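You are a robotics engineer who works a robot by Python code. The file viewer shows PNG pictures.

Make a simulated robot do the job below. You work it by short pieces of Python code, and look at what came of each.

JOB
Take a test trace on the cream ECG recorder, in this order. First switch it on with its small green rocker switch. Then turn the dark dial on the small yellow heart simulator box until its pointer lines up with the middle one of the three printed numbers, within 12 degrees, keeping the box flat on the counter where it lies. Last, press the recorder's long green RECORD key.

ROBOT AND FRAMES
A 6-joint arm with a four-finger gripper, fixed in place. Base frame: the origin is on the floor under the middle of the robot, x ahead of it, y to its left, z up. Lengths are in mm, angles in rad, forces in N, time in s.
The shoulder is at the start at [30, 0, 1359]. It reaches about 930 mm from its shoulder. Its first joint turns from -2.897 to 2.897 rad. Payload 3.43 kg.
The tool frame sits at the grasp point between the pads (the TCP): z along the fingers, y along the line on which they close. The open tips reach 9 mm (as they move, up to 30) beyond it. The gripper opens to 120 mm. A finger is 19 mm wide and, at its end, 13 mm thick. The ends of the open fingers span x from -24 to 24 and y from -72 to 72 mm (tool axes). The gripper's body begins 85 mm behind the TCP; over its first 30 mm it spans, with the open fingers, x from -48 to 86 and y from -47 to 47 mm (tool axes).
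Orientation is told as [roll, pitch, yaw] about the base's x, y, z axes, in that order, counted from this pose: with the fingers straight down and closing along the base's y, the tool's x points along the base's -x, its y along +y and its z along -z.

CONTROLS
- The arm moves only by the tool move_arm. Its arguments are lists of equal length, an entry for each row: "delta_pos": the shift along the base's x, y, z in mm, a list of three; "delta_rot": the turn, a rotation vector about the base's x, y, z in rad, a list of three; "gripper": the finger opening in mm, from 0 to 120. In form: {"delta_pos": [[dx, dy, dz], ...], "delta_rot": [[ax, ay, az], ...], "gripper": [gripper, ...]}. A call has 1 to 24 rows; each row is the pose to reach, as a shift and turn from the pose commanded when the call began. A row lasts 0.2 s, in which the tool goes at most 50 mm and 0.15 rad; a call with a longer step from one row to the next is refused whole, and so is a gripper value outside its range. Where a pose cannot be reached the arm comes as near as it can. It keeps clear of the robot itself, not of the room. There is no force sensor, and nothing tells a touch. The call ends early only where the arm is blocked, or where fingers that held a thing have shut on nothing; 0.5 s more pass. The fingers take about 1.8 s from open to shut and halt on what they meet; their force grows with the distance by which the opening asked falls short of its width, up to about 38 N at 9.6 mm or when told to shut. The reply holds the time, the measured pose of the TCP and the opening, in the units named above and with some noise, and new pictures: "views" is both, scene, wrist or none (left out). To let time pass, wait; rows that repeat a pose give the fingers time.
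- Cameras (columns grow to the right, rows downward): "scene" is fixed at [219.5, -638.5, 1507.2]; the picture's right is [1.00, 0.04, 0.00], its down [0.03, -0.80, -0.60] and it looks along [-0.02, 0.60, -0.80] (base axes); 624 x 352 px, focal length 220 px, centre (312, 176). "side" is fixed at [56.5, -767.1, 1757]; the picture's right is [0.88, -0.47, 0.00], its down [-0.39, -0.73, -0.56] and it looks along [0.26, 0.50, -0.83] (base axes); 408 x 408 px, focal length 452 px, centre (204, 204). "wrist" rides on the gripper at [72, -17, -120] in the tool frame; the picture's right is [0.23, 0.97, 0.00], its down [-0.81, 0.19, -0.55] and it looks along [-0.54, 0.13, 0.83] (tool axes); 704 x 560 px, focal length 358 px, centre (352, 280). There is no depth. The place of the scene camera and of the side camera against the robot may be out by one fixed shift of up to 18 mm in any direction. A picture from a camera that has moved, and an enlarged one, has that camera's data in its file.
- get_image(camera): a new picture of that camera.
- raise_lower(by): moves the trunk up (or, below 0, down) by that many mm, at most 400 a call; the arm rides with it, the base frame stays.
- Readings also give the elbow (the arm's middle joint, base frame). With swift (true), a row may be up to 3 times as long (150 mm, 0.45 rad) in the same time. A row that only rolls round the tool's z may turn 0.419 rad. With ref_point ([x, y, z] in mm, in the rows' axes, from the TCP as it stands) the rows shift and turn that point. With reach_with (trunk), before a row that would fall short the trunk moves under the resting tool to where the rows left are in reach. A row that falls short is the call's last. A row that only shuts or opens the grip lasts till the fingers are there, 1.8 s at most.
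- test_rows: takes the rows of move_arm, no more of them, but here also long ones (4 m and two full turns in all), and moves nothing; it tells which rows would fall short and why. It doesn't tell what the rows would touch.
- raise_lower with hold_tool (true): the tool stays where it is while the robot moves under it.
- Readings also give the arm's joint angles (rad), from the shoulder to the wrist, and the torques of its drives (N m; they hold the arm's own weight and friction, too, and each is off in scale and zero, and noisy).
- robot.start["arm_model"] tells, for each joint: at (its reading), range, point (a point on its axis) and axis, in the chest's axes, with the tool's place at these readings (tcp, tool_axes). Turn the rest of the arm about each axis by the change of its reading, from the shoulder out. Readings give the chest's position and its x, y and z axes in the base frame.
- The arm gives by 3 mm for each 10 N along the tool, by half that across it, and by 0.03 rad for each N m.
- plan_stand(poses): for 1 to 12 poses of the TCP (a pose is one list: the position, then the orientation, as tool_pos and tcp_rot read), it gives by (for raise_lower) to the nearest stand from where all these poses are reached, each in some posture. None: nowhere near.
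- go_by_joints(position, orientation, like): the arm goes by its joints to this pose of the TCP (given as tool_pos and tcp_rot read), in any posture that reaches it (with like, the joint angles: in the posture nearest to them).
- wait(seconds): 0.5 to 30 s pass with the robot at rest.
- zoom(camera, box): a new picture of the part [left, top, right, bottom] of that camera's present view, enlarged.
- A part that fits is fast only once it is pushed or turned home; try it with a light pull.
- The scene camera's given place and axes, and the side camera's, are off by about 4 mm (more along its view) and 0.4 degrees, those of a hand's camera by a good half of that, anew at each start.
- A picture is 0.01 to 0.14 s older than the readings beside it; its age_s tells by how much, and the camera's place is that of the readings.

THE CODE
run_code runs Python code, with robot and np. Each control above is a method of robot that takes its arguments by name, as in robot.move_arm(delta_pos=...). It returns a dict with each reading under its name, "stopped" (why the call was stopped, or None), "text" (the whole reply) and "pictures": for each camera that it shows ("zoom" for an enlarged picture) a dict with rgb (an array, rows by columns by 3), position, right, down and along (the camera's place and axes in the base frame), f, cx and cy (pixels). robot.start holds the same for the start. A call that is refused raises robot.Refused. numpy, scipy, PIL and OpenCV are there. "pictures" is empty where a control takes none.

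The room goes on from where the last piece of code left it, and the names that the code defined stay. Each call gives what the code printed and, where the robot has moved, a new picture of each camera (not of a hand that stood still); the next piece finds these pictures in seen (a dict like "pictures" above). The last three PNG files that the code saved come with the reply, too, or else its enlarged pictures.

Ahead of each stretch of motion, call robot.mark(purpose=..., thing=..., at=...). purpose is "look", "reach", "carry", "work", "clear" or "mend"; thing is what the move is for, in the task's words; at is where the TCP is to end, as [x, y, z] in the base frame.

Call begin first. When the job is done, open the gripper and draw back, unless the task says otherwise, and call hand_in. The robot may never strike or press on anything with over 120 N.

Request:
begin()

```text
The code runs in /workdir/runs/start0.
time: 0.0
tool_pos: [502.9, -159.3, 1224.8]
tcp_rot: [0.001, 0.0, -0.002]
gripper_width: 119.7
joint angles: [0.326, 0.548, 0.0, 1.672, 0.0, 0.922, -0.326]
joint torques: [-0.72, -18.56, 0.22, -7.9, 0.14, 0.02, -0.22]
elbow: [235.4, -67.8, 1643.3]
trunk travel left (down, up): [-270.0, 170.0]
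chest position: [0.1, 0.5, 1358.9]
chest axes: [[1.0, 0.0, 0.0], [0.0, 1.0, 0.0], [0.0, 0.0, 1.0]]
at 0 s; pictures: scene, wrist, side
```

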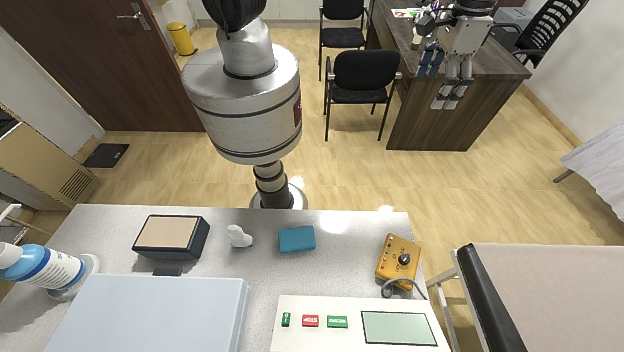

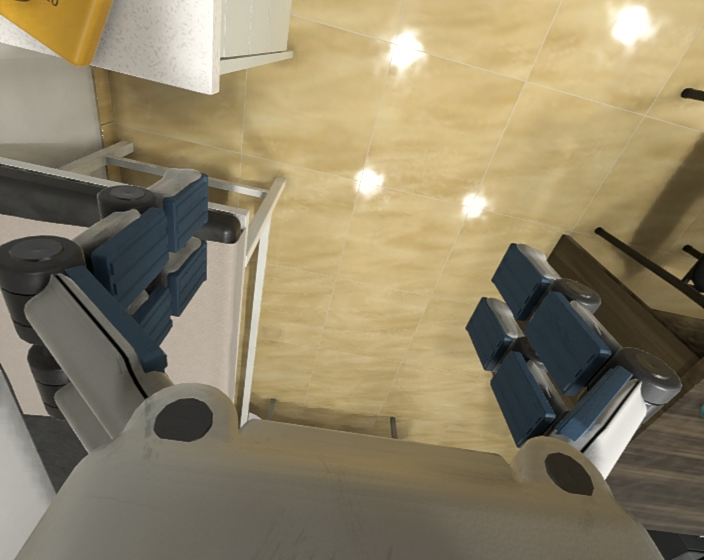

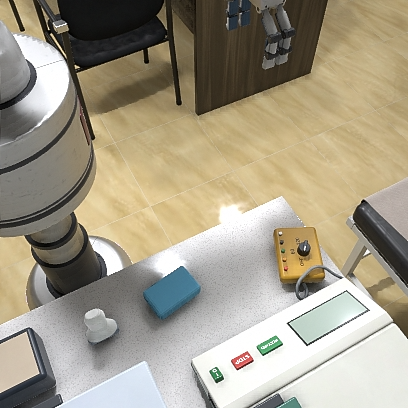

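```python
from PIL import Image
import json
print(robot.start.keys())
print(robot.start['arm_model'])
def save(p,n):
    Image.fromarray(p['rgb']).save(n)
def info(p):
    return {k:(v if k!='rgb' else v.shape) for k,v in p.items()}
for k,p in robot.start['pictures'].items(): print(k,info(p))
Z={}
Z['side_box']=robot.zoom(camera='side',box=[262,215,342,295])['pictures']['zoom']
Z['scene_box']=robot.zoom(camera='scene',box=[362,225,438,301])['pictures']['zoom']
Z['side_keys']=robot.zoom(camera='side',box=[195,310,295,408])['pictures']['zoom']
for k,p in Z.items():
    print(k,info(p)); save(p,k+'.png')
```

```text
dict_keys(['stopped', 'text', 'time', 'tool_pos', 'tcp_rot', 'gripper_width', 'joint angles', 'joint torques', 'elbow', 'trunk travel left (down, up)', 'chest position', 'chest axes', 'pictures', 'arm_model'])
{'at': [0.32585, 0.54803, 0.0, 1.67255, 0.0, 0.92101, -0.32603], 'range': [[-2.86234, 2.86234], [-1.46608, 2.05949], [0.0, 0.0], [0.03491, 2.56563], [-2.86234, 2.86234], [-2.00713, 2.00713], [-3.00197, 3.00197]], 'point': [[30.0, 0.0, -163.8], [30.0, 0.0, 0.0], [82.4, -17.7, 90.5], [234.5, -69.1, 282.5], [334.5, -102.9, 248.8], [501.9, -159.5, 114.5], [501.9, -159.5, 44.5]], 'axis': [[0.0, 0.0, -1.0], [0.3202, 0.9474, 0.0], [0.0, 0.0, 0.0], [0.3202, 0.9474, 0.0], [0.7543, -0.2549, -0.605], [0.3202, 0.9474, 0.0], [0.0, 0.0, -1.0]], 'slides': [False, False, False, False, False, False, False], 'tcp': [501.9, -159.5, -133.5], 'tool_axes': [[-1.0, -0.0001, 0.0], [-0.0001, 1.0, 0.0], [0.0, 0.0, -1.0]]}
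scene {'position': array([ 219.5, -638.5, 1507.2]), 'right': array([0.9994, 0.0351, 0.    ]), 'down': array([ 0.0281, -0.7989, -0.6007]), 'along': array([-0.0211,  0.6004, -0.7994]), 'f': 219.6, 'cx': 312.0, 'cy': 176.0, 'age_s': 0.088, 'rgb': (352, 624, 3)}
wrist {'position': array([ 431. , -176.5, 1345.1]), 'right': array([-2.306e-01,  9.730e-01, -8.000e-04]), 'down': array([0.8108, 0.1926, 0.5527]), 'along': array([ 0.538 ,  0.1268, -0.8334]), 'f': 357.7, 'cx': 352.0, 'cy': 280.0, 'age_s': 0.042, 'rgb': (560, 704, 3)}
side {'position': array([  56.5, -767.1, 1757. ]), 'right': array([ 0.8843, -0.4668,  0.    ]), 'down': array([-0.3857, -0.7306, -0.5635]), 'along': array([ 0.263 ,  0.4983, -0.8261]), 'f': 452.0, 'cx': 204.0, 'cy': 204.0, 'age_s': 0.088, 'rgb': (408, 408, 3)}
side_box {'position': array([  56.5, -767.1, 1757. ]), 'right': array([ 0.8843, -0.4668,  0.    ]), 'down': array([-0.3857, -0.7306, -0.5635]), 'along': array([ 0.263 ,  0.4983, -0.8261]), 'f': 2305.2, 'cx': -295.8, 'cy': -56.1, 'age_s': 0.088, 'rgb': (408, 408, 3)}
scene_box {'position': array([ 219.5, -638.5, 1507.2]), 'right': array([0.9994, 0.0351, 0.    ]), 'down': array([ 0.0281, -0.7989, -0.6007]), 'along': array([-0.0211,  0.6004, -0.7994]), 'f': 1017.0, 'cx': -95.6, 'cy': -226.9, 'age_s': 0.088, 'rgb': (352, 624, 3)}
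side_keys {'position': array([  56.5, -767.1, 1757. ]), 'right': array([ 0.8843, -0.4668,  0.    ]), 'down': array([-0.3857, -0.7306, -0.5635]), 'along': array([ 0.263 ,  0.4983, -0.8261]), 'f': 1844.1, 'cx': 36.7, 'cy': -424.3, 'age_s': 0.088, 'rgb': (408, 408, 3)}
at 0 s; pictures: side_box.png, scene_box.png, side_keys.png
```

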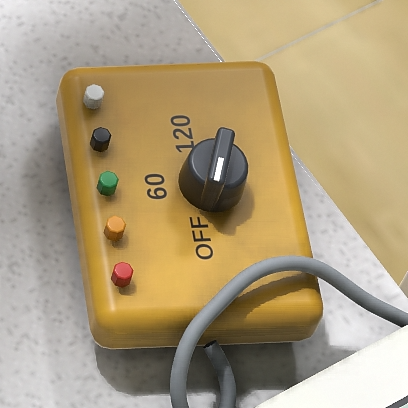

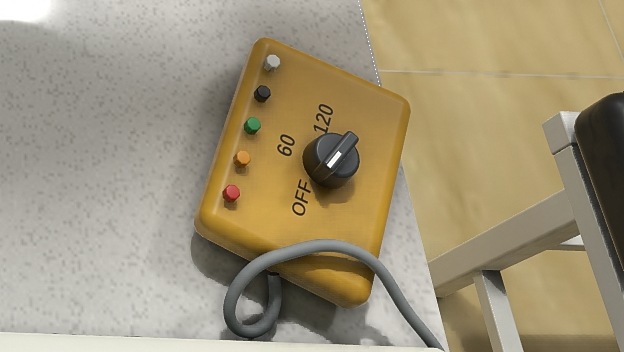

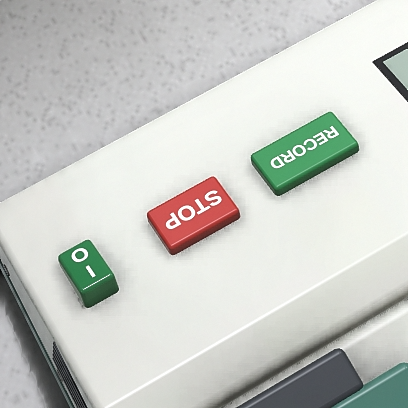

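```python
Z['side_knob']=robot.zoom(camera='side',box=[282,226,326,270])['pictures']['zoom']
Z['scene_keys']=robot.zoom(camera='scene',box=[272,296,356,344])['pictures']['zoom']
Z['side_rock']=robot.zoom(camera='side',box=[196,354,236,394])['pictures']['zoom']
for k in ['side_knob','scene_keys','side_rock']:
    p=Z[k]; print(k,info(p)); Image.fromarray(p['rgb']).resize((p['rgb'].shape[1]*2,p['rgb'].shape[0]*2),Image.LANCZOS).save(k+'.png')
```

```text
side_knob {'position': array([  56.5, -767.1, 1757. ]), 'right': array([ 0.8843, -0.4668,  0.    ]), 'down': array([-0.3857, -0.7306, -0.5635]), 'along': array([ 0.263 ,  0.4983, -0.8261]), 'f': 4191.2, 'cx': -723.3, 'cy': -204.0, 'age_s': 0.088, 'rgb': (408, 408, 3)}
scene_keys {'position': array([ 219.5, -638.5, 1507.2]), 'right': array([0.9994, 0.0351, 0.    ]), 'down': array([ 0.0281, -0.7989, -0.6007]), 'along': array([-0.0211,  0.6004, -0.7994]), 'f': 1610.2, 'cx': 297.3, 'cy': -880.0, 'age_s': 0.088, 'rgb': (352, 624, 3)}
side_rock {'position': array([  56.5, -767.1, 1757. ]), 'right': array([ 0.8843, -0.4668,  0.    ]), 'down': array([-0.3857, -0.7306, -0.5635]), 'along': array([ 0.263 ,  0.4983, -0.8261]), 'f': 4610.4, 'cx': 81.6, 'cy': -1530.0, 'age_s': 0.088, 'rgb': (408, 408, 3)}
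at 0 s; pictures: side_knob.png, scene_keys.png, side_rock.png
```

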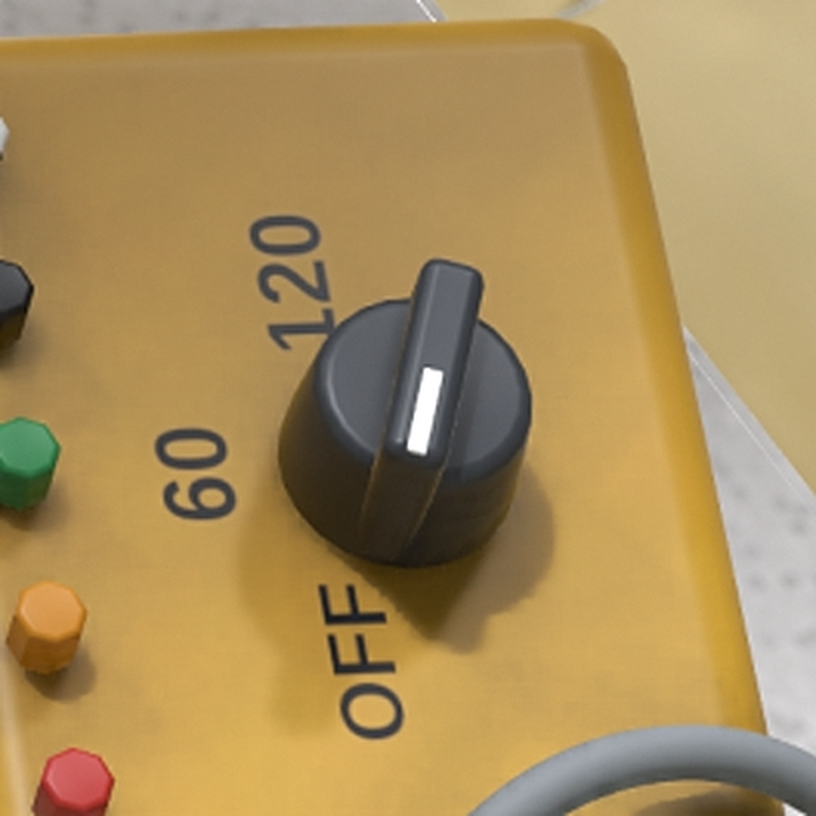

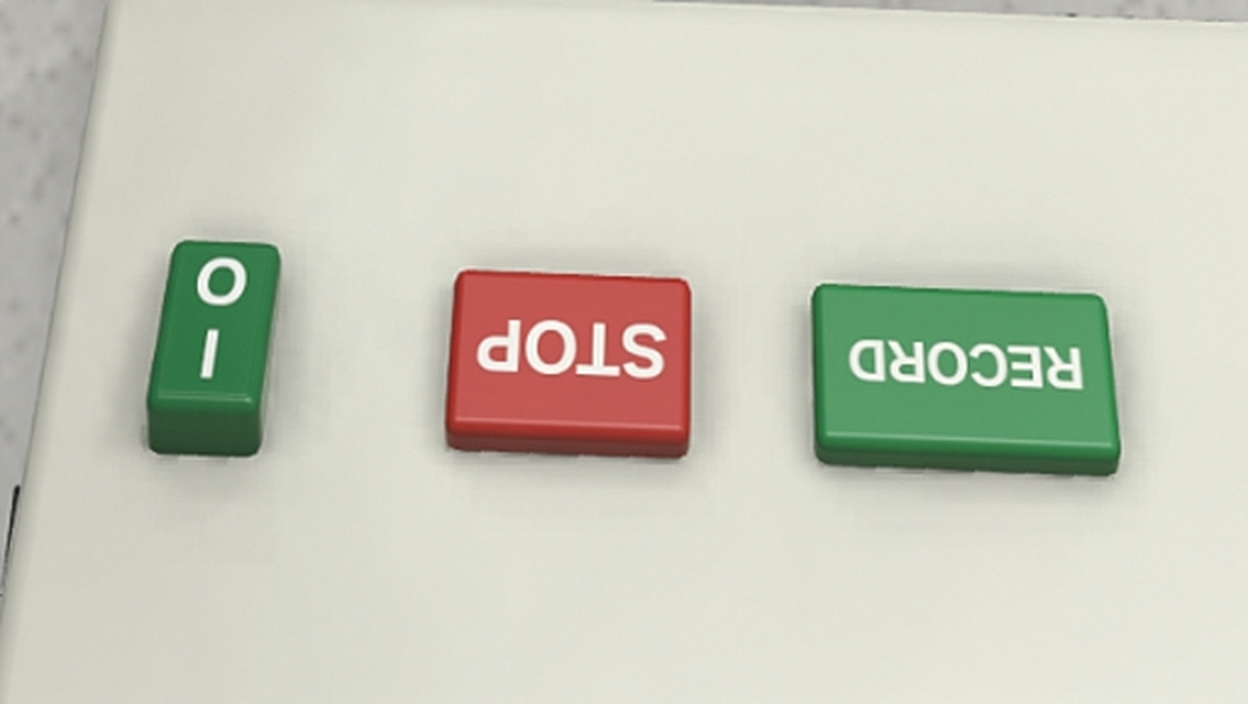

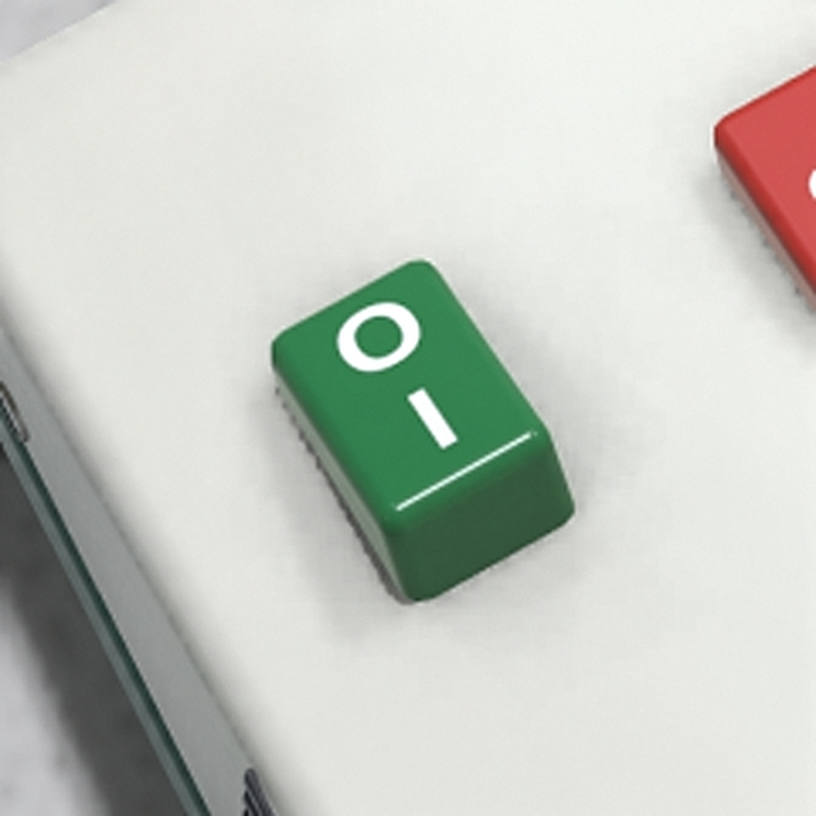

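```python
def ray(p,u,v):
    d=np.array(p['along'])+np.array(p['right'])*(u-p['cx'])/p['f']+np.array(p['down'])*(v-p['cy'])/p['f']
    return np.array(p['position'],float),d/np.linalg.norm(d)
def tri(*obs):
    A=np.zeros((3,3));b=np.zeros(3);rs=[]
    for p,u,v in obs:
        o,d=ray(p,u,v);M=np.eye(3)-np.outer(d,d);A+=M;b+=M@o;rs.append((o,M))
    x=np.linalg.solve(A,b)
    return x.round(1),[round(float(np.linalg.norm(M@(x-o))),1) for o,M in rs]
def onz(p,u,v,z):
    o,d=ray(p,u,v);return o+d*(z-o[2])/d[2]
def proj(p,X):
    d=np.array(X,float)-p['position'];z=d@p['along']
    return np.array([p['cx']+p['f']*(d@p['right'])/z,p['cy']+p['f']*(d@p['down'])/z])
sk,dk,dr=Z['scene_keys'],Z['side_keys'],Z['side_rock']
print('O',tri((sk,221/2,281/2),(dr,378/2,337/2)))
print('I',tri((sk,209/2,354/2),(dr,432/2,418/2)))
print('I edge l',tri((sk,155/2,399/2),(dr,396/2,510/2)))
print('I edge r',tri((sk,252/2,401/2),(dr,535/2,432/2)))
print('I base l',tri((sk,152/2,452/2),(dr,412/2,602/2)))
print('I base r',tri((sk,258/2,456/2),(dr,574/2,515/2)))
print('STOP',tri((sk,571/2,349/2),(dk,193,210)))
print('REC',tri((sk,966/2,364/2),(dk,305,147)))
sb,db,dn=Z['scene_box'],Z['side_box'],Z['side_knob']
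for n,a,b in [('white',(272,62),(93,95)),('black',(262,93),(100,137)),('green',(252,124),(107,181)),('orange',(242,157),(114,226)),('red',(231,192),(122,272)),('60',(286,145),(156,186)),('OFF',(301,198),(203,238)),('120',(324,118),(182,133)),('ptr',(334,159),(219,168))]:
    print(n,tri((sb,*a),(db,*b)))
```

```text
O (array([ 164.9, -597.9,  960.8]), [1.2, 1.2])
I (array([ 164.8, -607.1,  967.6]), [1.2, 1.2])
I edge l (array([ 158.3, -612.8,  971. ]), [1.2, 1.2])
I edge r (array([ 171.5, -612.4,  969.2]), [1.2, 1.2])
I base l (array([ 157.3, -618.2,  961.6]), [0.9, 0.9])
I base r (array([ 172.3, -618.3,  961.7]), [1.1, 1.1])
STOP (array([ 215.6, -604.5,  962.8]), [1.3, 1.3])
REC (array([ 271.6, -604.2,  963.4]), [1.3, 1.3])
white (array([ 426.7, -410.1,  930.6]), [1.1, 1.1])
black (array([ 416. , -430.4,  935.5]), [1.0, 1.0])
green (array([ 408.7, -447.1,  931.7]), [1.2, 1.2])
orange (array([ 401.2, -464.5,  928.6]), [1.1, 1.1])
red (array([ 391.2, -484.2,  932. ]), [1.1, 1.1])
60 (array([ 428.9, -455.2,  922.9]), [1.1, 1.1])
OFF (array([ 431.9, -483.6,  922.9]), [1.3, 1.3])
120 (array([ 458.5, -434.7,  910.4]), [1.0, 1.0])
ptr (array([ 444.6, -469.3,  947.3]), [1.1, 1.1])
at 0 s; pictures: none, as the robot has not moved
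```

```python
from scipy.spatial.transform import Rotation as Rot, Slerp
r=robot.plan_stand(poses=[[150,-620,990,0,0,0],[450,-465,955,0,0,0.8],[450,-465,955,0,0,-0.5],[272,-604,985,0,0,0],[320,-400,1130,0,0,0]])
print(r['text'])
r=robot.test_rows(delta_pos=[[-180,-240,-95],[-352,-460,-160],[-352,-460,-240]],delta_rot=[[0,0,0]]*3,gripper=[120,0,0])
print(r['text'])
Z['scene_l']=robot.zoom(camera='scene',box=[190,260,350,352])['pictures']['zoom']
Z['side_l']=robot.zoom(camera='side',box=[110,280,238,408])['pictures']['zoom']
Z['side_grip']=robot.zoom(camera='scene',box=[400,0,520,120])['pictures']['zoom']
for k in ['scene_l','side_l','side_grip']:
    p=Z[k]; Image.fromarray(p['rgb']).resize((p['rgb'].shape[1]*2,p['rgb'].shape[0]*2),Image.LANCZOS).save(k+'.png')
```

```text
by: None
every row is in reach
at 0 s; pictures: scene, wrist, side, scene_l.png, side_l.png, side_grip.png
```

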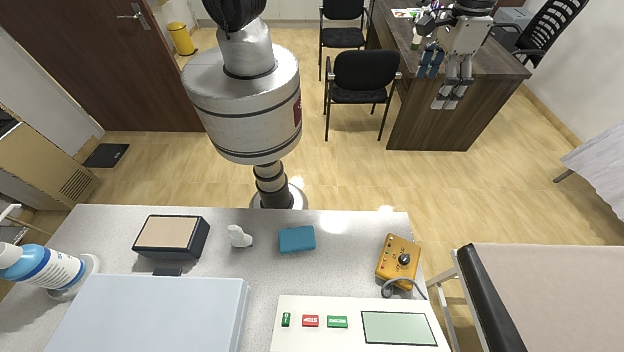

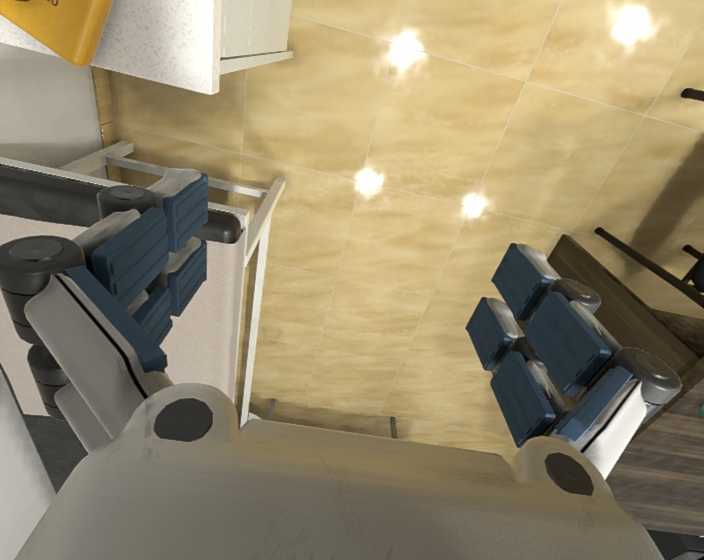

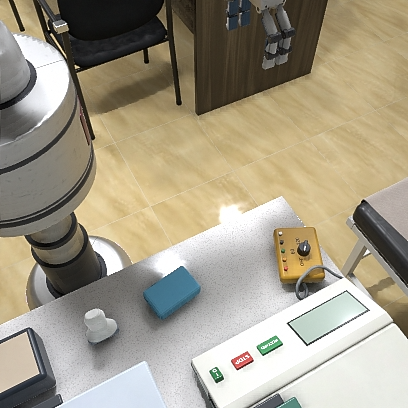

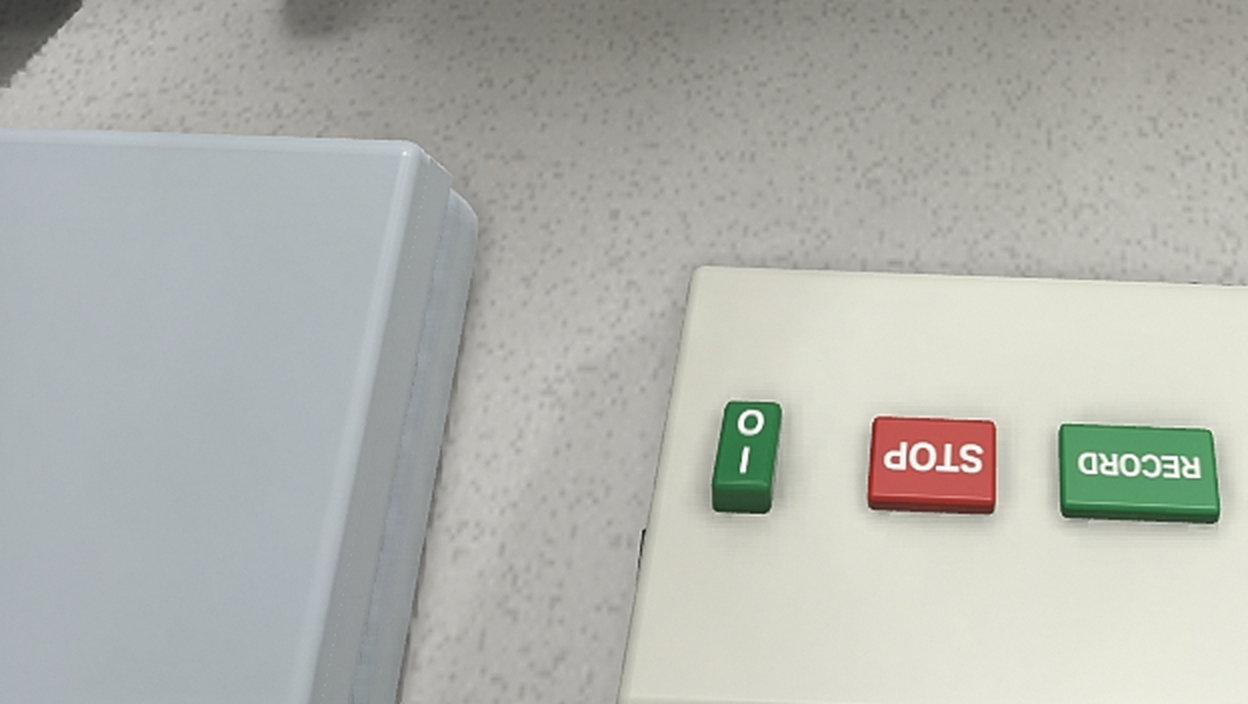

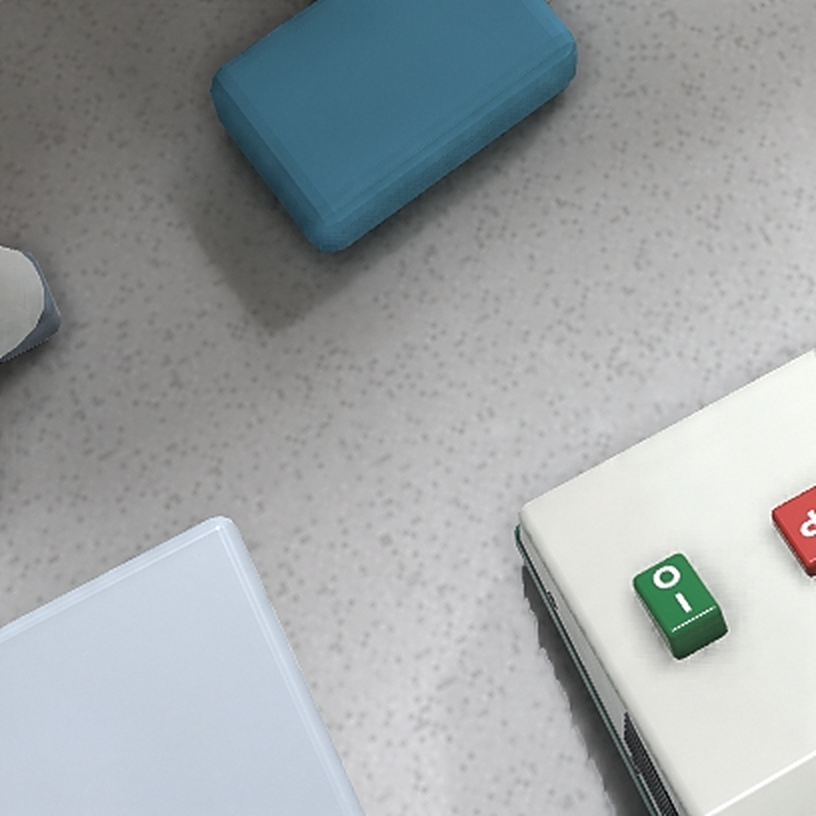

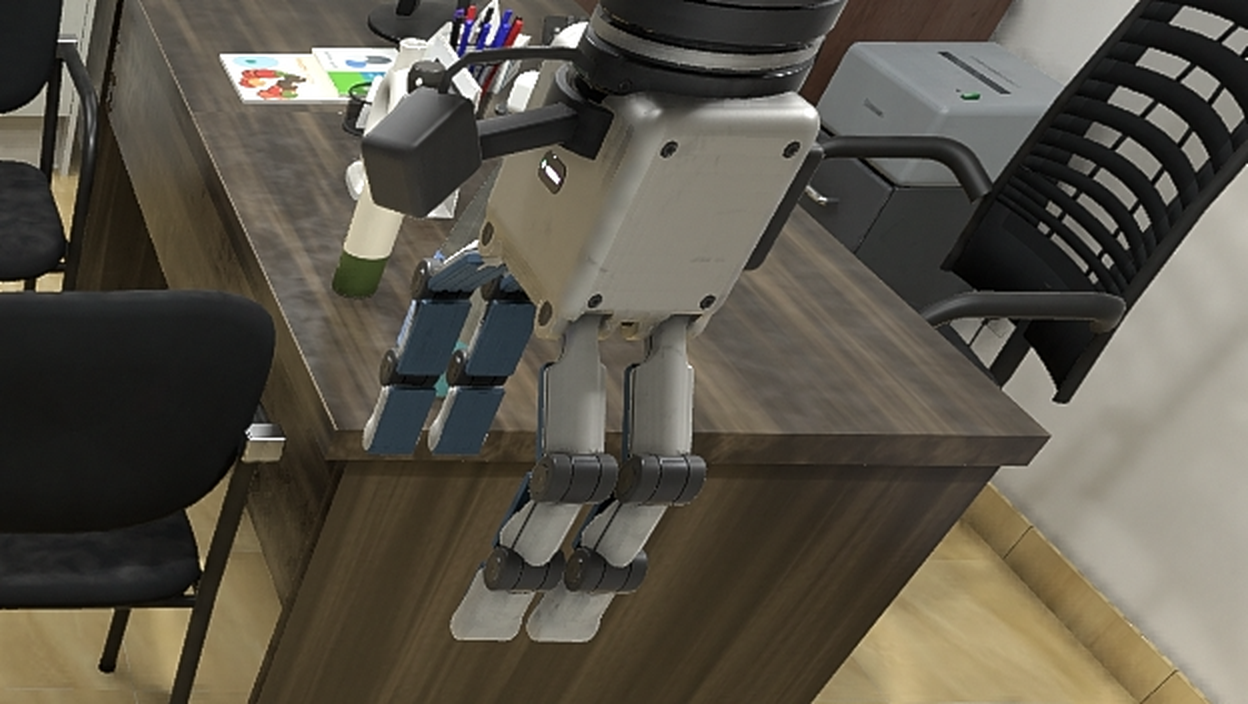

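```python
for p in [[150,-620,990,0,0,0],[450,-465,955,0,0,0.8],[450,-465,955,0,0,-0.5],[272,-604,985,0,0,0],[320,-400,1130,0,0,0]]:
    r=robot.plan_stand(poses=[p]); print(p,r['text'])
P0=np.array([502.4,-159.4,1225.2])
ps=[[320,-400,1130],[150,-620,1060],[150,-620,985],[150,-620,1040],[450,-465,1040],[450,-465,955],[450,-465,955],[450,-465,1030],[272,-604,1030],[272,-604,985]]
ys=[0,0,0,0,.8,.8,-.5,-.5,0,0]
r=robot.test_rows(delta_pos=[(np.array(p)-P0).tolist() for p in ps],delta_rot=[[0,0,y] for y in ys],gripper=[0]*len(ps));print(r['text'])
print('case corner',tri((Z['scene_l'],406/2,153/2),(Z['side_l'],220/2,528/2)))
print('rec corner',tri((Z['scene_l'],697/2,270/2),(Z['side_l'],524/2,510/2)))
```

```text
[150, -620, 990, 0, 0, 0] by: -100.0
[450, -465, 955, 0, 0, 0.8] by: -100.0
[450, -465, 955, 0, 0, -0.5] by: -100.0
[272, -604, 985, 0, 0, 0] by: None
[320, -400, 1130, 0, 0, 0] by: 0.0
every row is in reach
case corner (array([  64.4, -540. ,  993.9]), [1.3, 1.3])
rec corner (array([ 142. , -557.8,  935. ]), [1.3, 1.3])
at 0 s; pictures: scene, wrist, side
```

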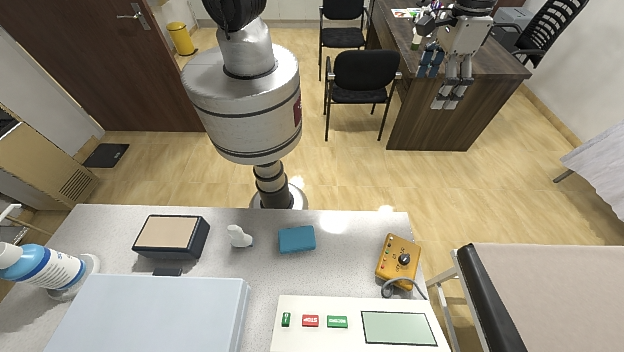

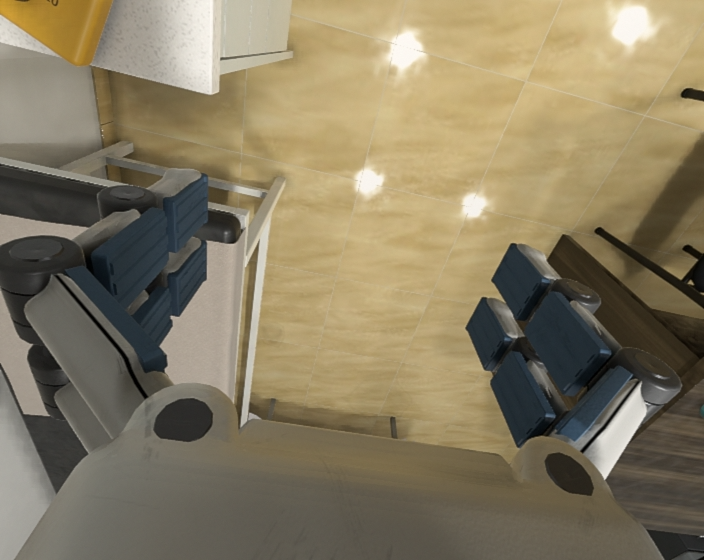

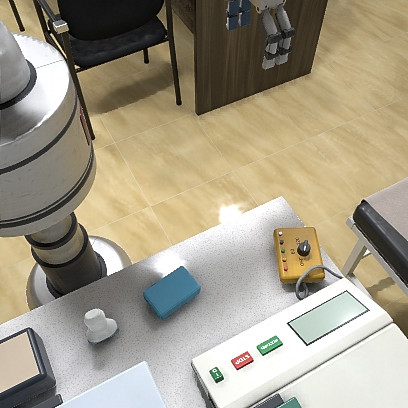

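```python
cmdP=P0.copy(); cmdR=Rot.identity(); cmdG=120.0
def rows_for(way,n,g1=None,ease=True):
    # way: list of (pos,Rot) control points after the present pose; Bezier curve through them
    pts=np.array([cmdP]+[np.array(w,float) for w in way[0]]); R1=way[1]
    from math import comb
    k=len(pts)-1; dp=[];dr=[];g=[]
    rv=(R1*cmdR.inv()).as_rotvec()
    for i in range(1,n+1):
        t=i/n; s=(0.5*t+0.5*(3*t*t-2*t**3)) if ease else t
        p=sum(comb(k,j)*s**j*(1-s)**(k-j)*pts[j] for j in range(k+1))
        dp.append((p-cmdP).tolist()); dr.append((rv*s).tolist()); g.append(float(cmdG if g1 is None else g1))
    return dp,dr,g
def go(pts,R1=None,n=8,g=None,views='both',ease=True):
    global cmdP,cmdR,cmdG,last
    if R1 is None: R1=cmdR
    if np.ndim(pts)==1: pts=[pts]
    dp,dr,gg=rows_for((pts,R1),n,None,ease)
    if g is not None: gg=[float(x) for x in g] if np.ndim(g) else [float(g)]*n
    r=robot.move_arm(delta_pos=dp,delta_rot=dr,gripper=gg,views=views)
    cmdP=np.array(pts[-1],float);cmdR=R1;cmdG=gg[-1];last=r
    print(r['text']); print('stopped',r['stopped'],'cmd',cmdP.round(1),cmdR.as_euler('xyz').round(3))
    return r
def E(r,p,y): return Rot.from_euler('xyz',[r,p,y])
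W={'w0':robot.start['pictures']['wrist']}
robot.mark(purpose='reach',thing='small green rocker switch',at=[150,-585,1050])
r=go([300,-400,1125],E(-0.25,0,0),n=10,g=np.linspace(116,80,10))
W['w1']=r['pictures']['wrist']
```

```text
time: 2.5
tool_pos: [297.2, -399.9, 1125.6]
tcp_rot: [-0.244, -0.005, 0.003]
gripper_width: 80.3
joint angles: [0.906, 0.613, 0.0, 1.993, -0.419, 0.367, -0.529]
joint torques: [-1.04, -18.08, 0.44, -5.86, -0.06, -0.33, -0.2]
elbow: [173.7, -184.9, 1628.3]
joints allow a turn about the tool's z of: [3.491, -2.443]
trunk travel left (down, up): [-270.0, 170.0]
chest position: [0.2, 0.7, 1358.9]
chest axes: [[1.0, 0.0, -0.0001], [0.0, 1.0, -0.0001], [0.0001, 0.0001, 1.0]]
stopped None cmd [ 300. -400. 1125.] [-0.25  0.    0.  ]
at 2 s; pictures: scene, wrist, side
```

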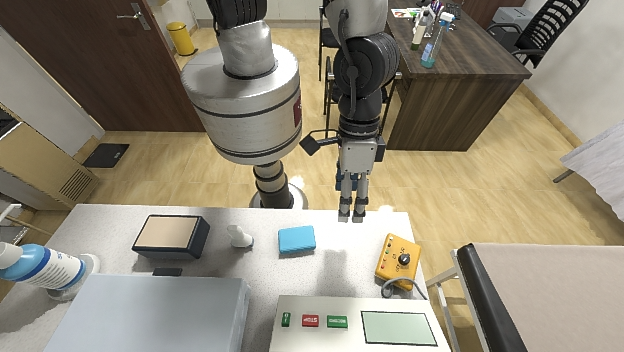

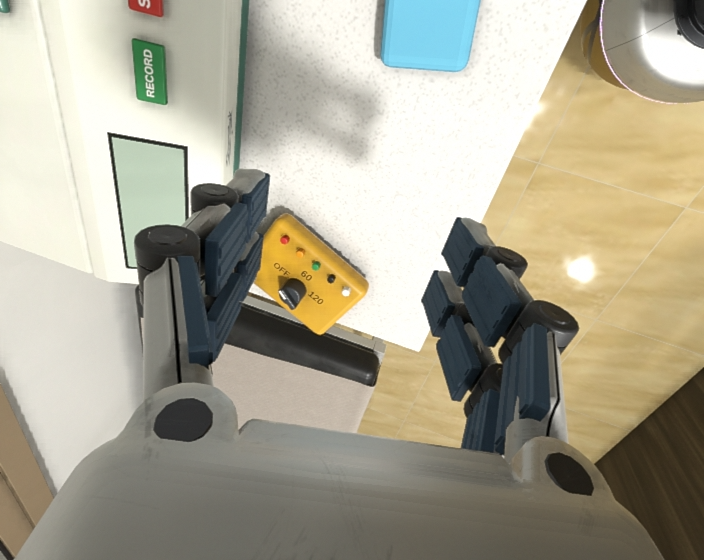

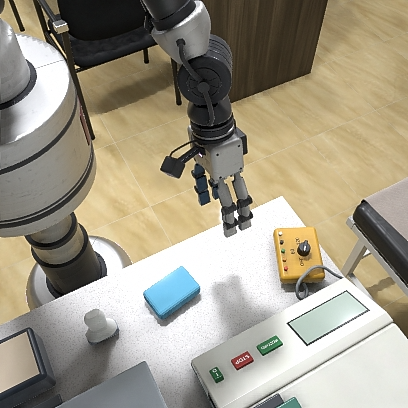

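```python
def zm(name,cam,box,scale=1):
    r=robot.zoom(camera=cam,box=box);p=r['pictures']['zoom'];Z[name]=p
    im=Image.fromarray(p['rgb'])
    if scale!=1: im=im.resize((im.width*scale,im.height*scale),Image.LANCZOS)
    im.save(name+'.png'); print(name,info(p)); return r
r=zm('w1_box','wrist',[235,205,395,335]);print(r['text'])
zm('w1_rec','wrist',[80,0,230,120])
zm('side_g1','side',[180,160,270,250],2)
```

```text
w1_box {'position': array([ 224.4, -387.4, 1244.6]), 'right': array([-0.2311,  0.9433, -0.2382]), 'down': array([0.8072, 0.3225, 0.4943]), 'along': array([ 0.5432, -0.078 , -0.836 ]), 'f': 1541.0, 'cx': 511.4, 'cy': 323.1, 'age_s': 0.032, 'rgb': (560, 704, 3)}
4.31 times; it has an f, cx and cy of its own
w1_rec {'position': array([ 224.4, -387.4, 1244.6]), 'right': array([-0.2311,  0.9433, -0.2382]), 'down': array([0.8072, 0.3225, 0.4943]), 'along': array([ 0.5432, -0.078 , -0.836 ]), 'f': 1669.4, 'cx': 1271.3, 'cy': 1306.7, 'age_s': 0.032, 'rgb': (560, 704, 3)}
side_g1 {'position': array([  56.5, -767.1, 1757. ]), 'right': array([ 0.8843, -0.4668,  0.    ]), 'down': array([-0.3857, -0.7306, -0.5635]), 'along': array([ 0.263 ,  0.4983, -0.8261]), 'f': 2049.1, 'cx': 108.8, 'cy': 199.5, 'age_s': 0.111, 'rgb': (408, 408, 3)}
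at 2 s; pictures: w1_box.png, w1_rec.png, side_g1.png
```

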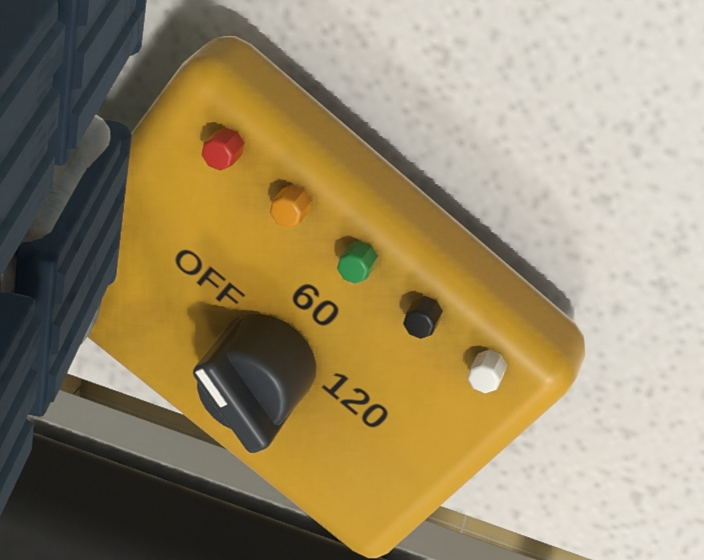

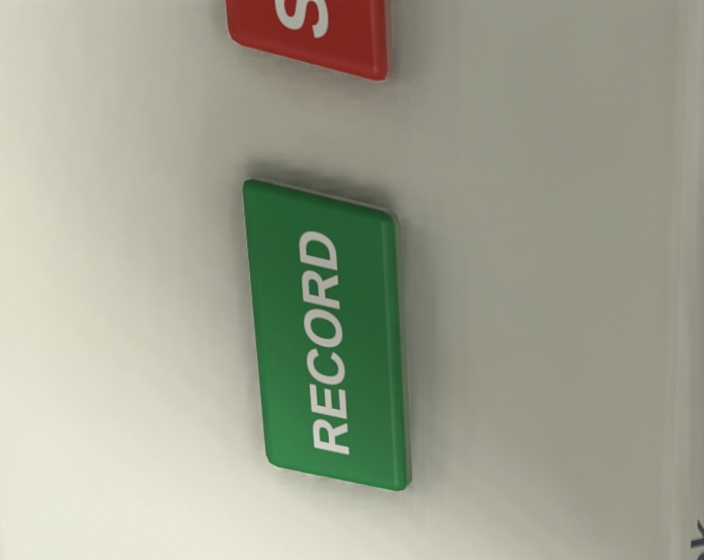

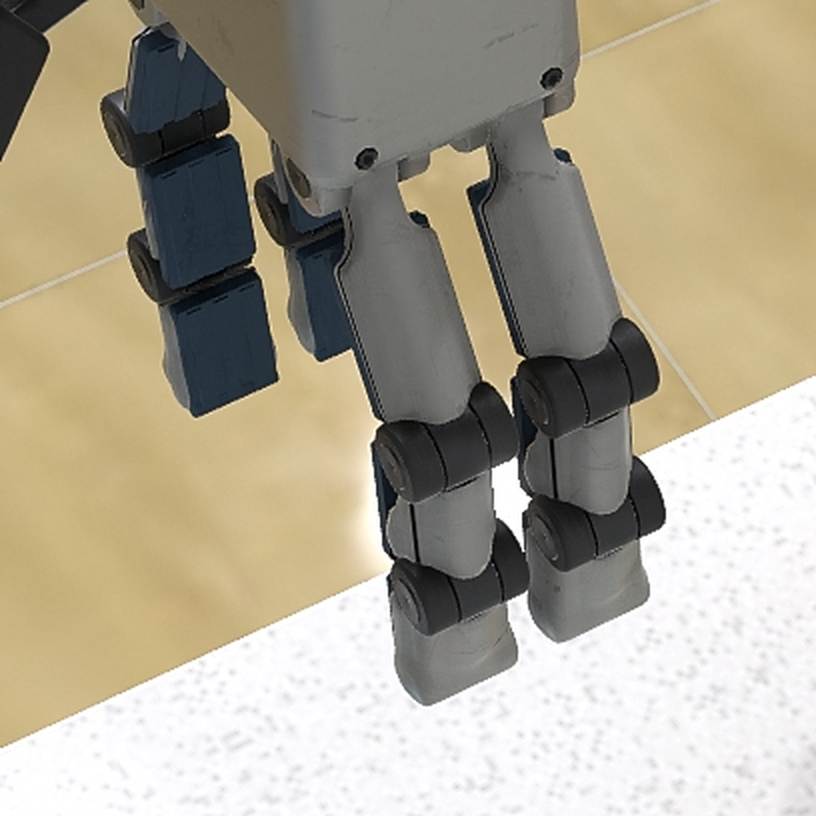

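```python
from scipy.optimize import least_squares
Z['w0']=W['w0'];Z['w1']=W['w1']
Z['scene0']=robot.start['pictures']['scene'];Z['side0']=robot.start['pictures']['side']
OBS={}
def ob(pt,pic,u,v,s=1): OBS.setdefault(pt,{})[pic]=(u/s,v/s)
for n,a,b,c in [('white',(272,62),(93,95),(485,376)),('black',(262,93),(100,137),(420,322)),('green',(252,124),(107,181),(355,267)),('orange',(242,157),(114,226),(287,211)),('red',(231,192),(122,272),(219,154)),('60',(286,145),(156,186),(315,304)),('OFF',(301,198),(203,238),(208,278)),('120',(324,118),(182,133),(355,401)),('ptr',(334,159),(219,168),(211,388))]:
    ob(n,'scene_box',*a);ob(n,'side_box',*b);ob(n,'w1_box',*c)
for n,a,b in [('O',(221,281),(378,337)),('I',(209,354),(432,418)),('Il',(155,399),(396,510)),('Ir',(252,401),(535,432)),('Ibl',(152,452),(412,602)),('Ibr',(258,456),(574,515))]:
    ob(n,'scene_keys',*a,2);ob(n,'side_rock',*b,2)
ob('STOP','scene_keys',571,349,2);ob('STOP','side_keys',193,210)
ob('REC','scene_keys',966,364,2);ob('REC','side_keys',305,147);ob('REC','w1_rec',325,347)
ob('RECO','scene_keys',945,363,2);ob('RECO','side_keys',299,150);ob('RECO','w1_rec',323,326)
ob('RECR','scene_keys',1082,388,2);ob('RECR','side_keys',339,136);ob('RECR','w1_rec',315,449)
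ob('ccorner','w0',217,94);ob('ccorner','w1',419,351);ob('ccorner','scene0',408,212);ob('ccorner','side0',283,196)
def kind(n): return 'scene' if n.startswith('scene') else 'side' if n.startswith('side') else 'w'
R0=np.diag([-1.,1,-1])
TOBS={}   # tool-fixed points: name -> {pic:(u,v)}
TPOSE={}  # pic -> (pos,Rmatrix)
TINIT={}
def camfix(n,x):
    p=dict(Z[n]);k=kind(n);i={'scene':3,'side':9,'w':15}[k]
    A=np.array([p['right'],p['down'],p['along']]).T
    p['position']=p['position']+A@x[i:i+3]+(x[:3] if k!='w' else 0)
    A2=A@Rot.from_rotvec(x[i+3:i+6]).as_matrix()
    if k=='w':
        key=n.split('_')[0]
        if key in WK:
            j=21+6*WK.index(key);p['position']=p['position']+x[j:j+3];A2=Rot.from_rotvec(x[j+3:j+6]).as_matrix()@A2
    p['right'],p['down'],p['along']=A2.T
    return p
def BA(show=True):
    global X,PT,WK,TP
    names=[n for n in OBS if len(OBS[n])>1];tn=list(TOBS)
    WK=sorted({k.split('_')[0] for n in names for k in OBS[n] if kind(k)=='w'})
    m=21+6*len(WK)
    x0=np.concatenate([np.zeros(m)]+[tri(*[(Z[k],*uv) for k,uv in OBS[n].items()])[0] for n in names]+[TINIT[n][0] for n in tn])
    sig=np.array([9]*3+([3,3,5]+[.005]*3)*2+[1.7,1.7,2.5]+[.003]*3+([.5]*3+[.0015]*3)*len(WK))
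    pics={k for n in names for k in OBS[n]}|{k for n in tn for k in TOBS[n]}
    def res(x,out=None):
        C={k:camfix(k,x) for k in pics};r=[x[:m]/sig]
        for i,n in enumerate(names+tn):
            P=x[m+3*i:m+3*i+3]
            if i>=len(names): r.append((P-TINIT[n][0])/TINIT[n][1])
            for k,uv in (OBS[n] if i<len(names) else TOBS[n]).items():
                Q=P if i<len(names) else TPOSE[k][0]+TPOSE[k][1]@P
                e=proj(C[k],Q)-uv;r.append(e/1.3)
                if out is not None: out.setdefault(n,[]).append(round(float(np.linalg.norm(e)),1))
        return np.concatenate(r)
    s=least_squares(res,x0,x_scale='jac',loss='soft_l1',f_scale=2);X=s.x;o={};res(X,o)
    cov=np.linalg.inv(s.jac.T@s.jac);sd=np.sqrt(np.diag(cov))
    PT={n:X[m+3*i:m+3*i+3] for i,n in enumerate(names+tn)}
    if show:
        print(X[:21].round(3))
        for i,n in enumerate(names+tn): print(n,PT[n].round(1),'+-',sd[m+3*i:m+3*i+3].round(1),o[n])
np.set_printoptions(suppress=True,linewidth=160)
BA()
```

```text
[12.079  0.794 -0.251  0.695 -0.107 -2.632 -0.001 -0.001  0.002  0.114 -0.079  3.055  0.002  0.001  0.001  0.166 -0.106 -0.962 -0.001  0.001 -0.003]
white [ 432.6 -416.9  948.9] +- [3.5 2.1 4.8] [0.5, 0.9, 0.6]
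black [ 423.8 -435.   949.5] +- [3.4 2.1 4.7] [0.9, 0.4, 0.4]
green [ 415.2 -452.8  949.6] +- [3.3 2.2 4.7] [0.3, 0.4, 0.4]
orange [ 406.5 -470.9  950.1] +- [3.2 2.2 4.6] [0.1, 0.7, 0.4]
red [ 398.1 -489.   950. ] +- [3.1 2.3 4.6] [0.4, 0.4, 0.4]
60 [ 433.3 -461.8  943.4] +- [3.4 2.2 4.7] [0.6, 0.9, 0.8]
OFF [ 436.5 -489.3  943.3] +- [3.5 2.3 4.7] [0.6, 1.0, 0.5]
120 [ 456.4 -446.7  944.2] +- [3.7 2.2 4.8] [1.4, 0.4, 0.4]
ptr [ 448.1 -475.9  968.5] +- [3.6 2.3 4.4] [0.1, 0.7, 0.5]
O [ 177.5 -598.8  973.4] +- [2.4 3.3 4.8] [0.3, 0.2]
I [ 177.4 -607.8  980. ] +- [2.4 3.3 4.7] [0.2, 0.2]
Il [ 170.9 -613.4  983.4] +- [2.4 3.4 4.7] [0.2, 0.2]
Ir [ 183.9 -613.1  981.8] +- [2.4 3.4 4.7] [0.1, 0.0]
Ibl [ 169.9 -618.7  974.7] +- [2.4 3.4 4.8] [1.6, 1.0]
Ibr [ 184.6 -618.8  974.8] +- [2.4 3.4 4.7] [0.4, 0.3]
STOP [ 227.1 -605.3  976. ] +- [2.3 3.3 5.1] [0.3, 0.6]
REC [ 281.8 -605.2  976.3] +- [2.4 3.2 4.2] [0.3, 1.0, 0.2]
RECO [ 278.8 -605.2  976.5] +- [2.4 3.2 4.2] [0.1, 1.1, 0.4]
RECR [ 297.6 -607.6  977.2] +- [2.5 3.2 4.2] [0.9, 1.7, 0.7]
ccorner [ 513.7 -313.7  900.2] +- [2.9 2.4 4.1] [1.3, 0.9, 0.9, 0.8]
at 2 s; pictures: none, as the robot has not moved
```

```python
def tp(r): return (np.array(r['tool_pos'],float),Rot.from_euler('xyz',r['tcp_rot']).as_matrix()@R0)
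TPOSE['side_g1']=tp(last)
robot.mark(purpose='reach',thing='small green rocker switch',at=[163,-582,1067])
r=go([[200,-535,1110],[163,-582,1067]],E(-0.36,0,0),n=10,g=[70,58,46,34,22,10,0,0,0,0])
Z['w2']=r['pictures']['wrist'];T2=tp(r)
```

```text
time: 4.9
tool_pos: [161.7, -582.1, 1067.7]
tcp_rot: [-0.355, -0.002, 0.004]
gripper_width: 0.0
joint angles: [1.311, 0.899, 0.0, 1.648, -0.337, 0.265, -1.004]
joint torques: [-0.49, -23.12, 0.19, -6.25, -0.07, -0.7, -0.17]
elbow: [107.2, -290.3, 1549.4]
joints allow a turn about the tool's z of: [4.014, -2.094]
trunk travel left (down, up): [-270.0, 170.0]
chest position: [-0.1, 0.4, 1358.9]
chest axes: [[1.0, 0.0, 0.0002], [0.0, 1.0, 0.0001], [-0.0002, -0.0001, 1.0]]
stopped None cmd [ 163. -582. 1067.] [-0.36  0.    0.  ]
at 5 s; pictures: scene, wrist, side
```

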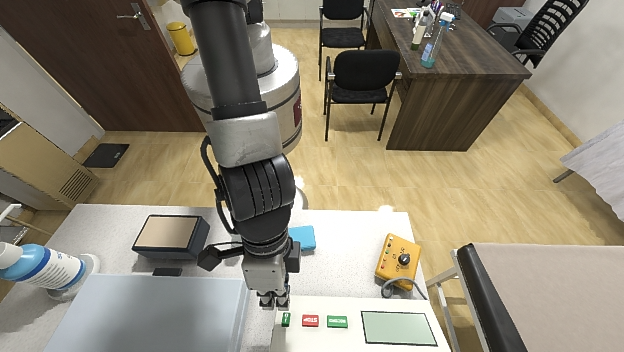

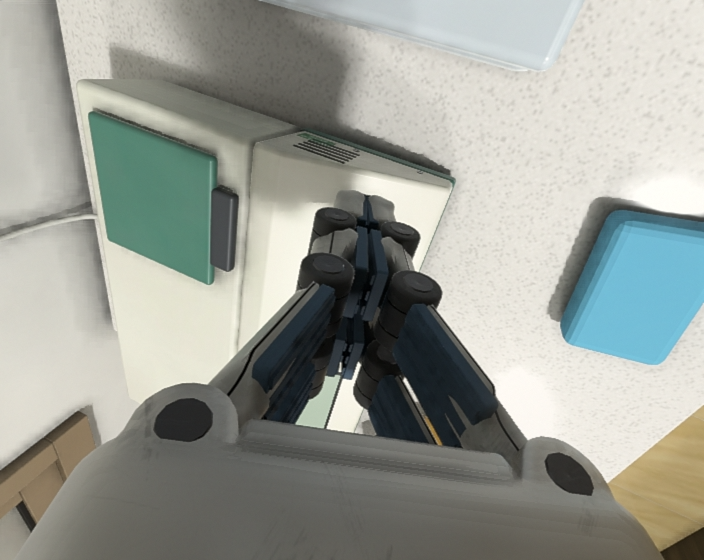

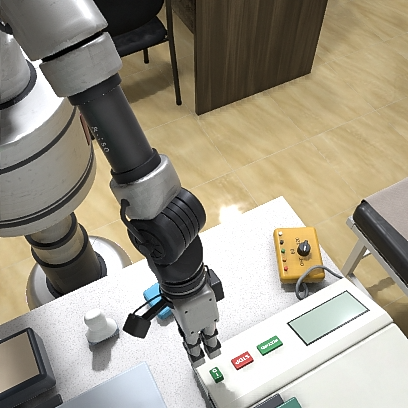

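```python
zm('side_g2','side',[170,315,250,395],2);TPOSE['side_g2']=T2
zm('scene_g2','scene',[228,275,332,334],2);TPOSE['scene_g2']=T2
zm('w2_tip','wrist',[280,110,470,262],1)
```

```text
side_g2 {'position': array([  56.5, -767.1, 1757. ]), 'right': array([ 0.8843, -0.4668,  0.    ]), 'down': array([-0.3857, -0.7306, -0.5635]), 'along': array([ 0.263 ,  0.4983, -0.8261]), 'f': 2305.2, 'cx': 173.4, 'cy': -566.1, 'age_s': 0.112, 'rgb': (408, 408, 3)}
scene_g2 {'position': array([ 219.5, -638.5, 1507.2]), 'right': array([0.9994, 0.0351, 0.    ]), 'down': array([ 0.0281, -0.7989, -0.6007]), 'along': array([-0.0211,  0.6004, -0.7994]), 'f': 1310.0, 'cx': 502.9, 'cy': -590.6, 'age_s': 0.112, 'rgb': (352, 624, 3)}
w2_tip {'position': array([  90.1, -557.1, 1187. ]), 'right': array([-0.2327,  0.9114, -0.3393]), 'down': array([0.8083, 0.3752, 0.4537]), 'along': array([ 0.5409, -0.1688, -0.8241]), 'f': 1317.9, 'cx': 267.3, 'cy': 626.3, 'age_s': 0.032, 'rgb': (560, 704, 3)}
at 5 s; pictures: side_g2.png, scene_g2.png, w2_tip.png
```

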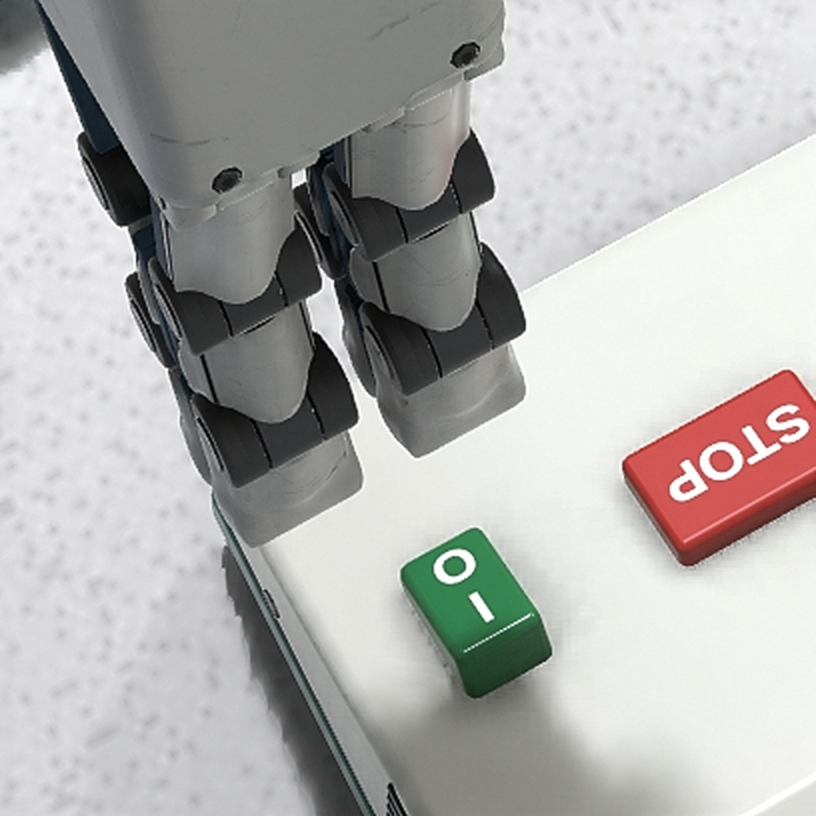

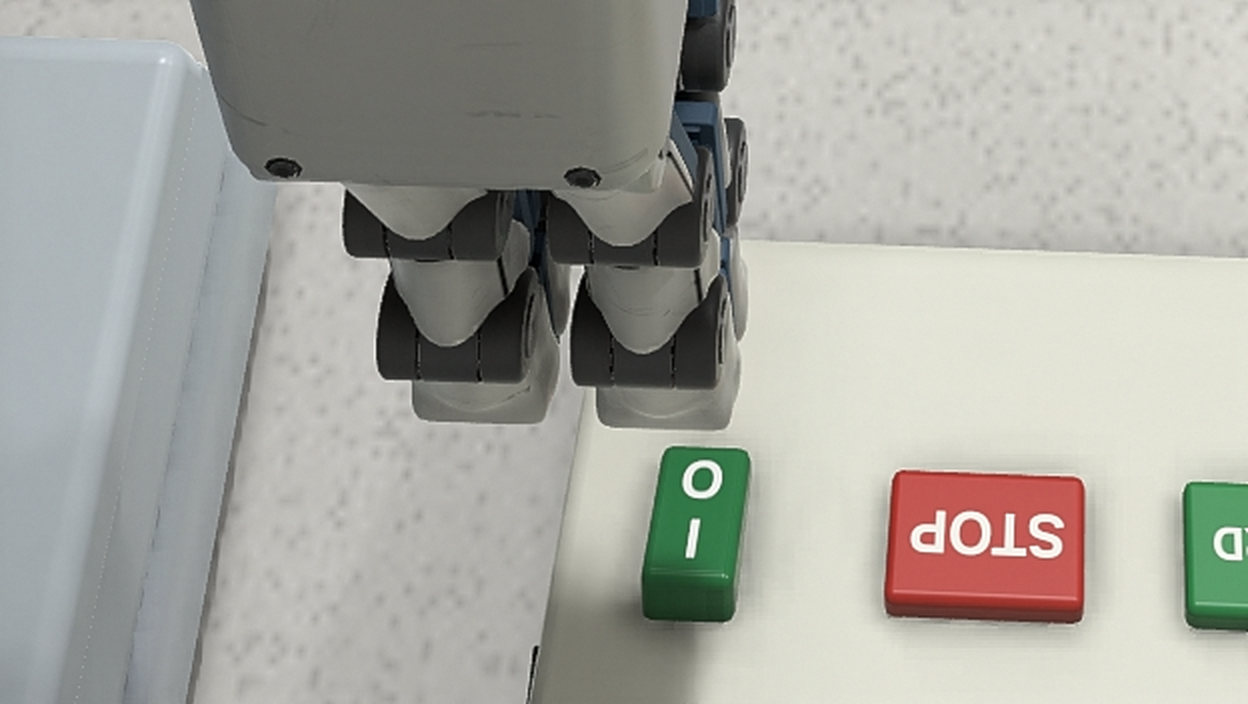

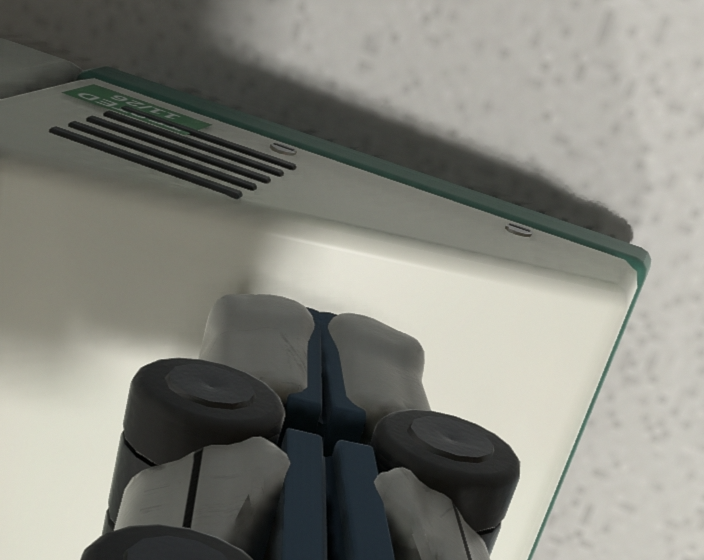

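```python
zm('side_v','side',[180,328,310,408],2)
zm('w2_lat','wrist',[170,130,370,290],1)
zm('w2_case','wrist',[470,0,620,120],1)
```

```text
side_v {'position': array([  56.5, -767.1, 1757. ]), 'right': array([ 0.8843, -0.4668,  0.    ]), 'down': array([-0.3857, -0.7306, -0.5635]), 'along': array([ 0.263 ,  0.4983, -0.8261]), 'f': 1418.6, 'cx': 75.3, 'cy': -232.2, 'age_s': 0.112, 'rgb': (408, 408, 3)}
w2_lat {'position': array([  90.1, -557.1, 1187. ]), 'right': array([-0.2327,  0.9114, -0.3393]), 'down': array([0.8083, 0.3752, 0.4537]), 'along': array([ 0.5409, -0.1688, -0.8241]), 'f': 1252.0, 'cx': 639.0, 'cy': 525.0, 'age_s': 0.032, 'rgb': (560, 704, 3)}
w2_case {'position': array([  90.1, -557.1, 1187. ]), 'right': array([-0.2327,  0.9114, -0.3393]), 'down': array([0.8083, 0.3752, 0.4537]), 'along': array([ 0.5409, -0.1688, -0.8241]), 'f': 1669.4, 'cx': -548.7, 'cy': 1306.7, 'age_s': 0.032, 'rgb': (560, 704, 3)}
at 5 s; pictures: side_v.png, w2_lat.png, w2_case.png
```

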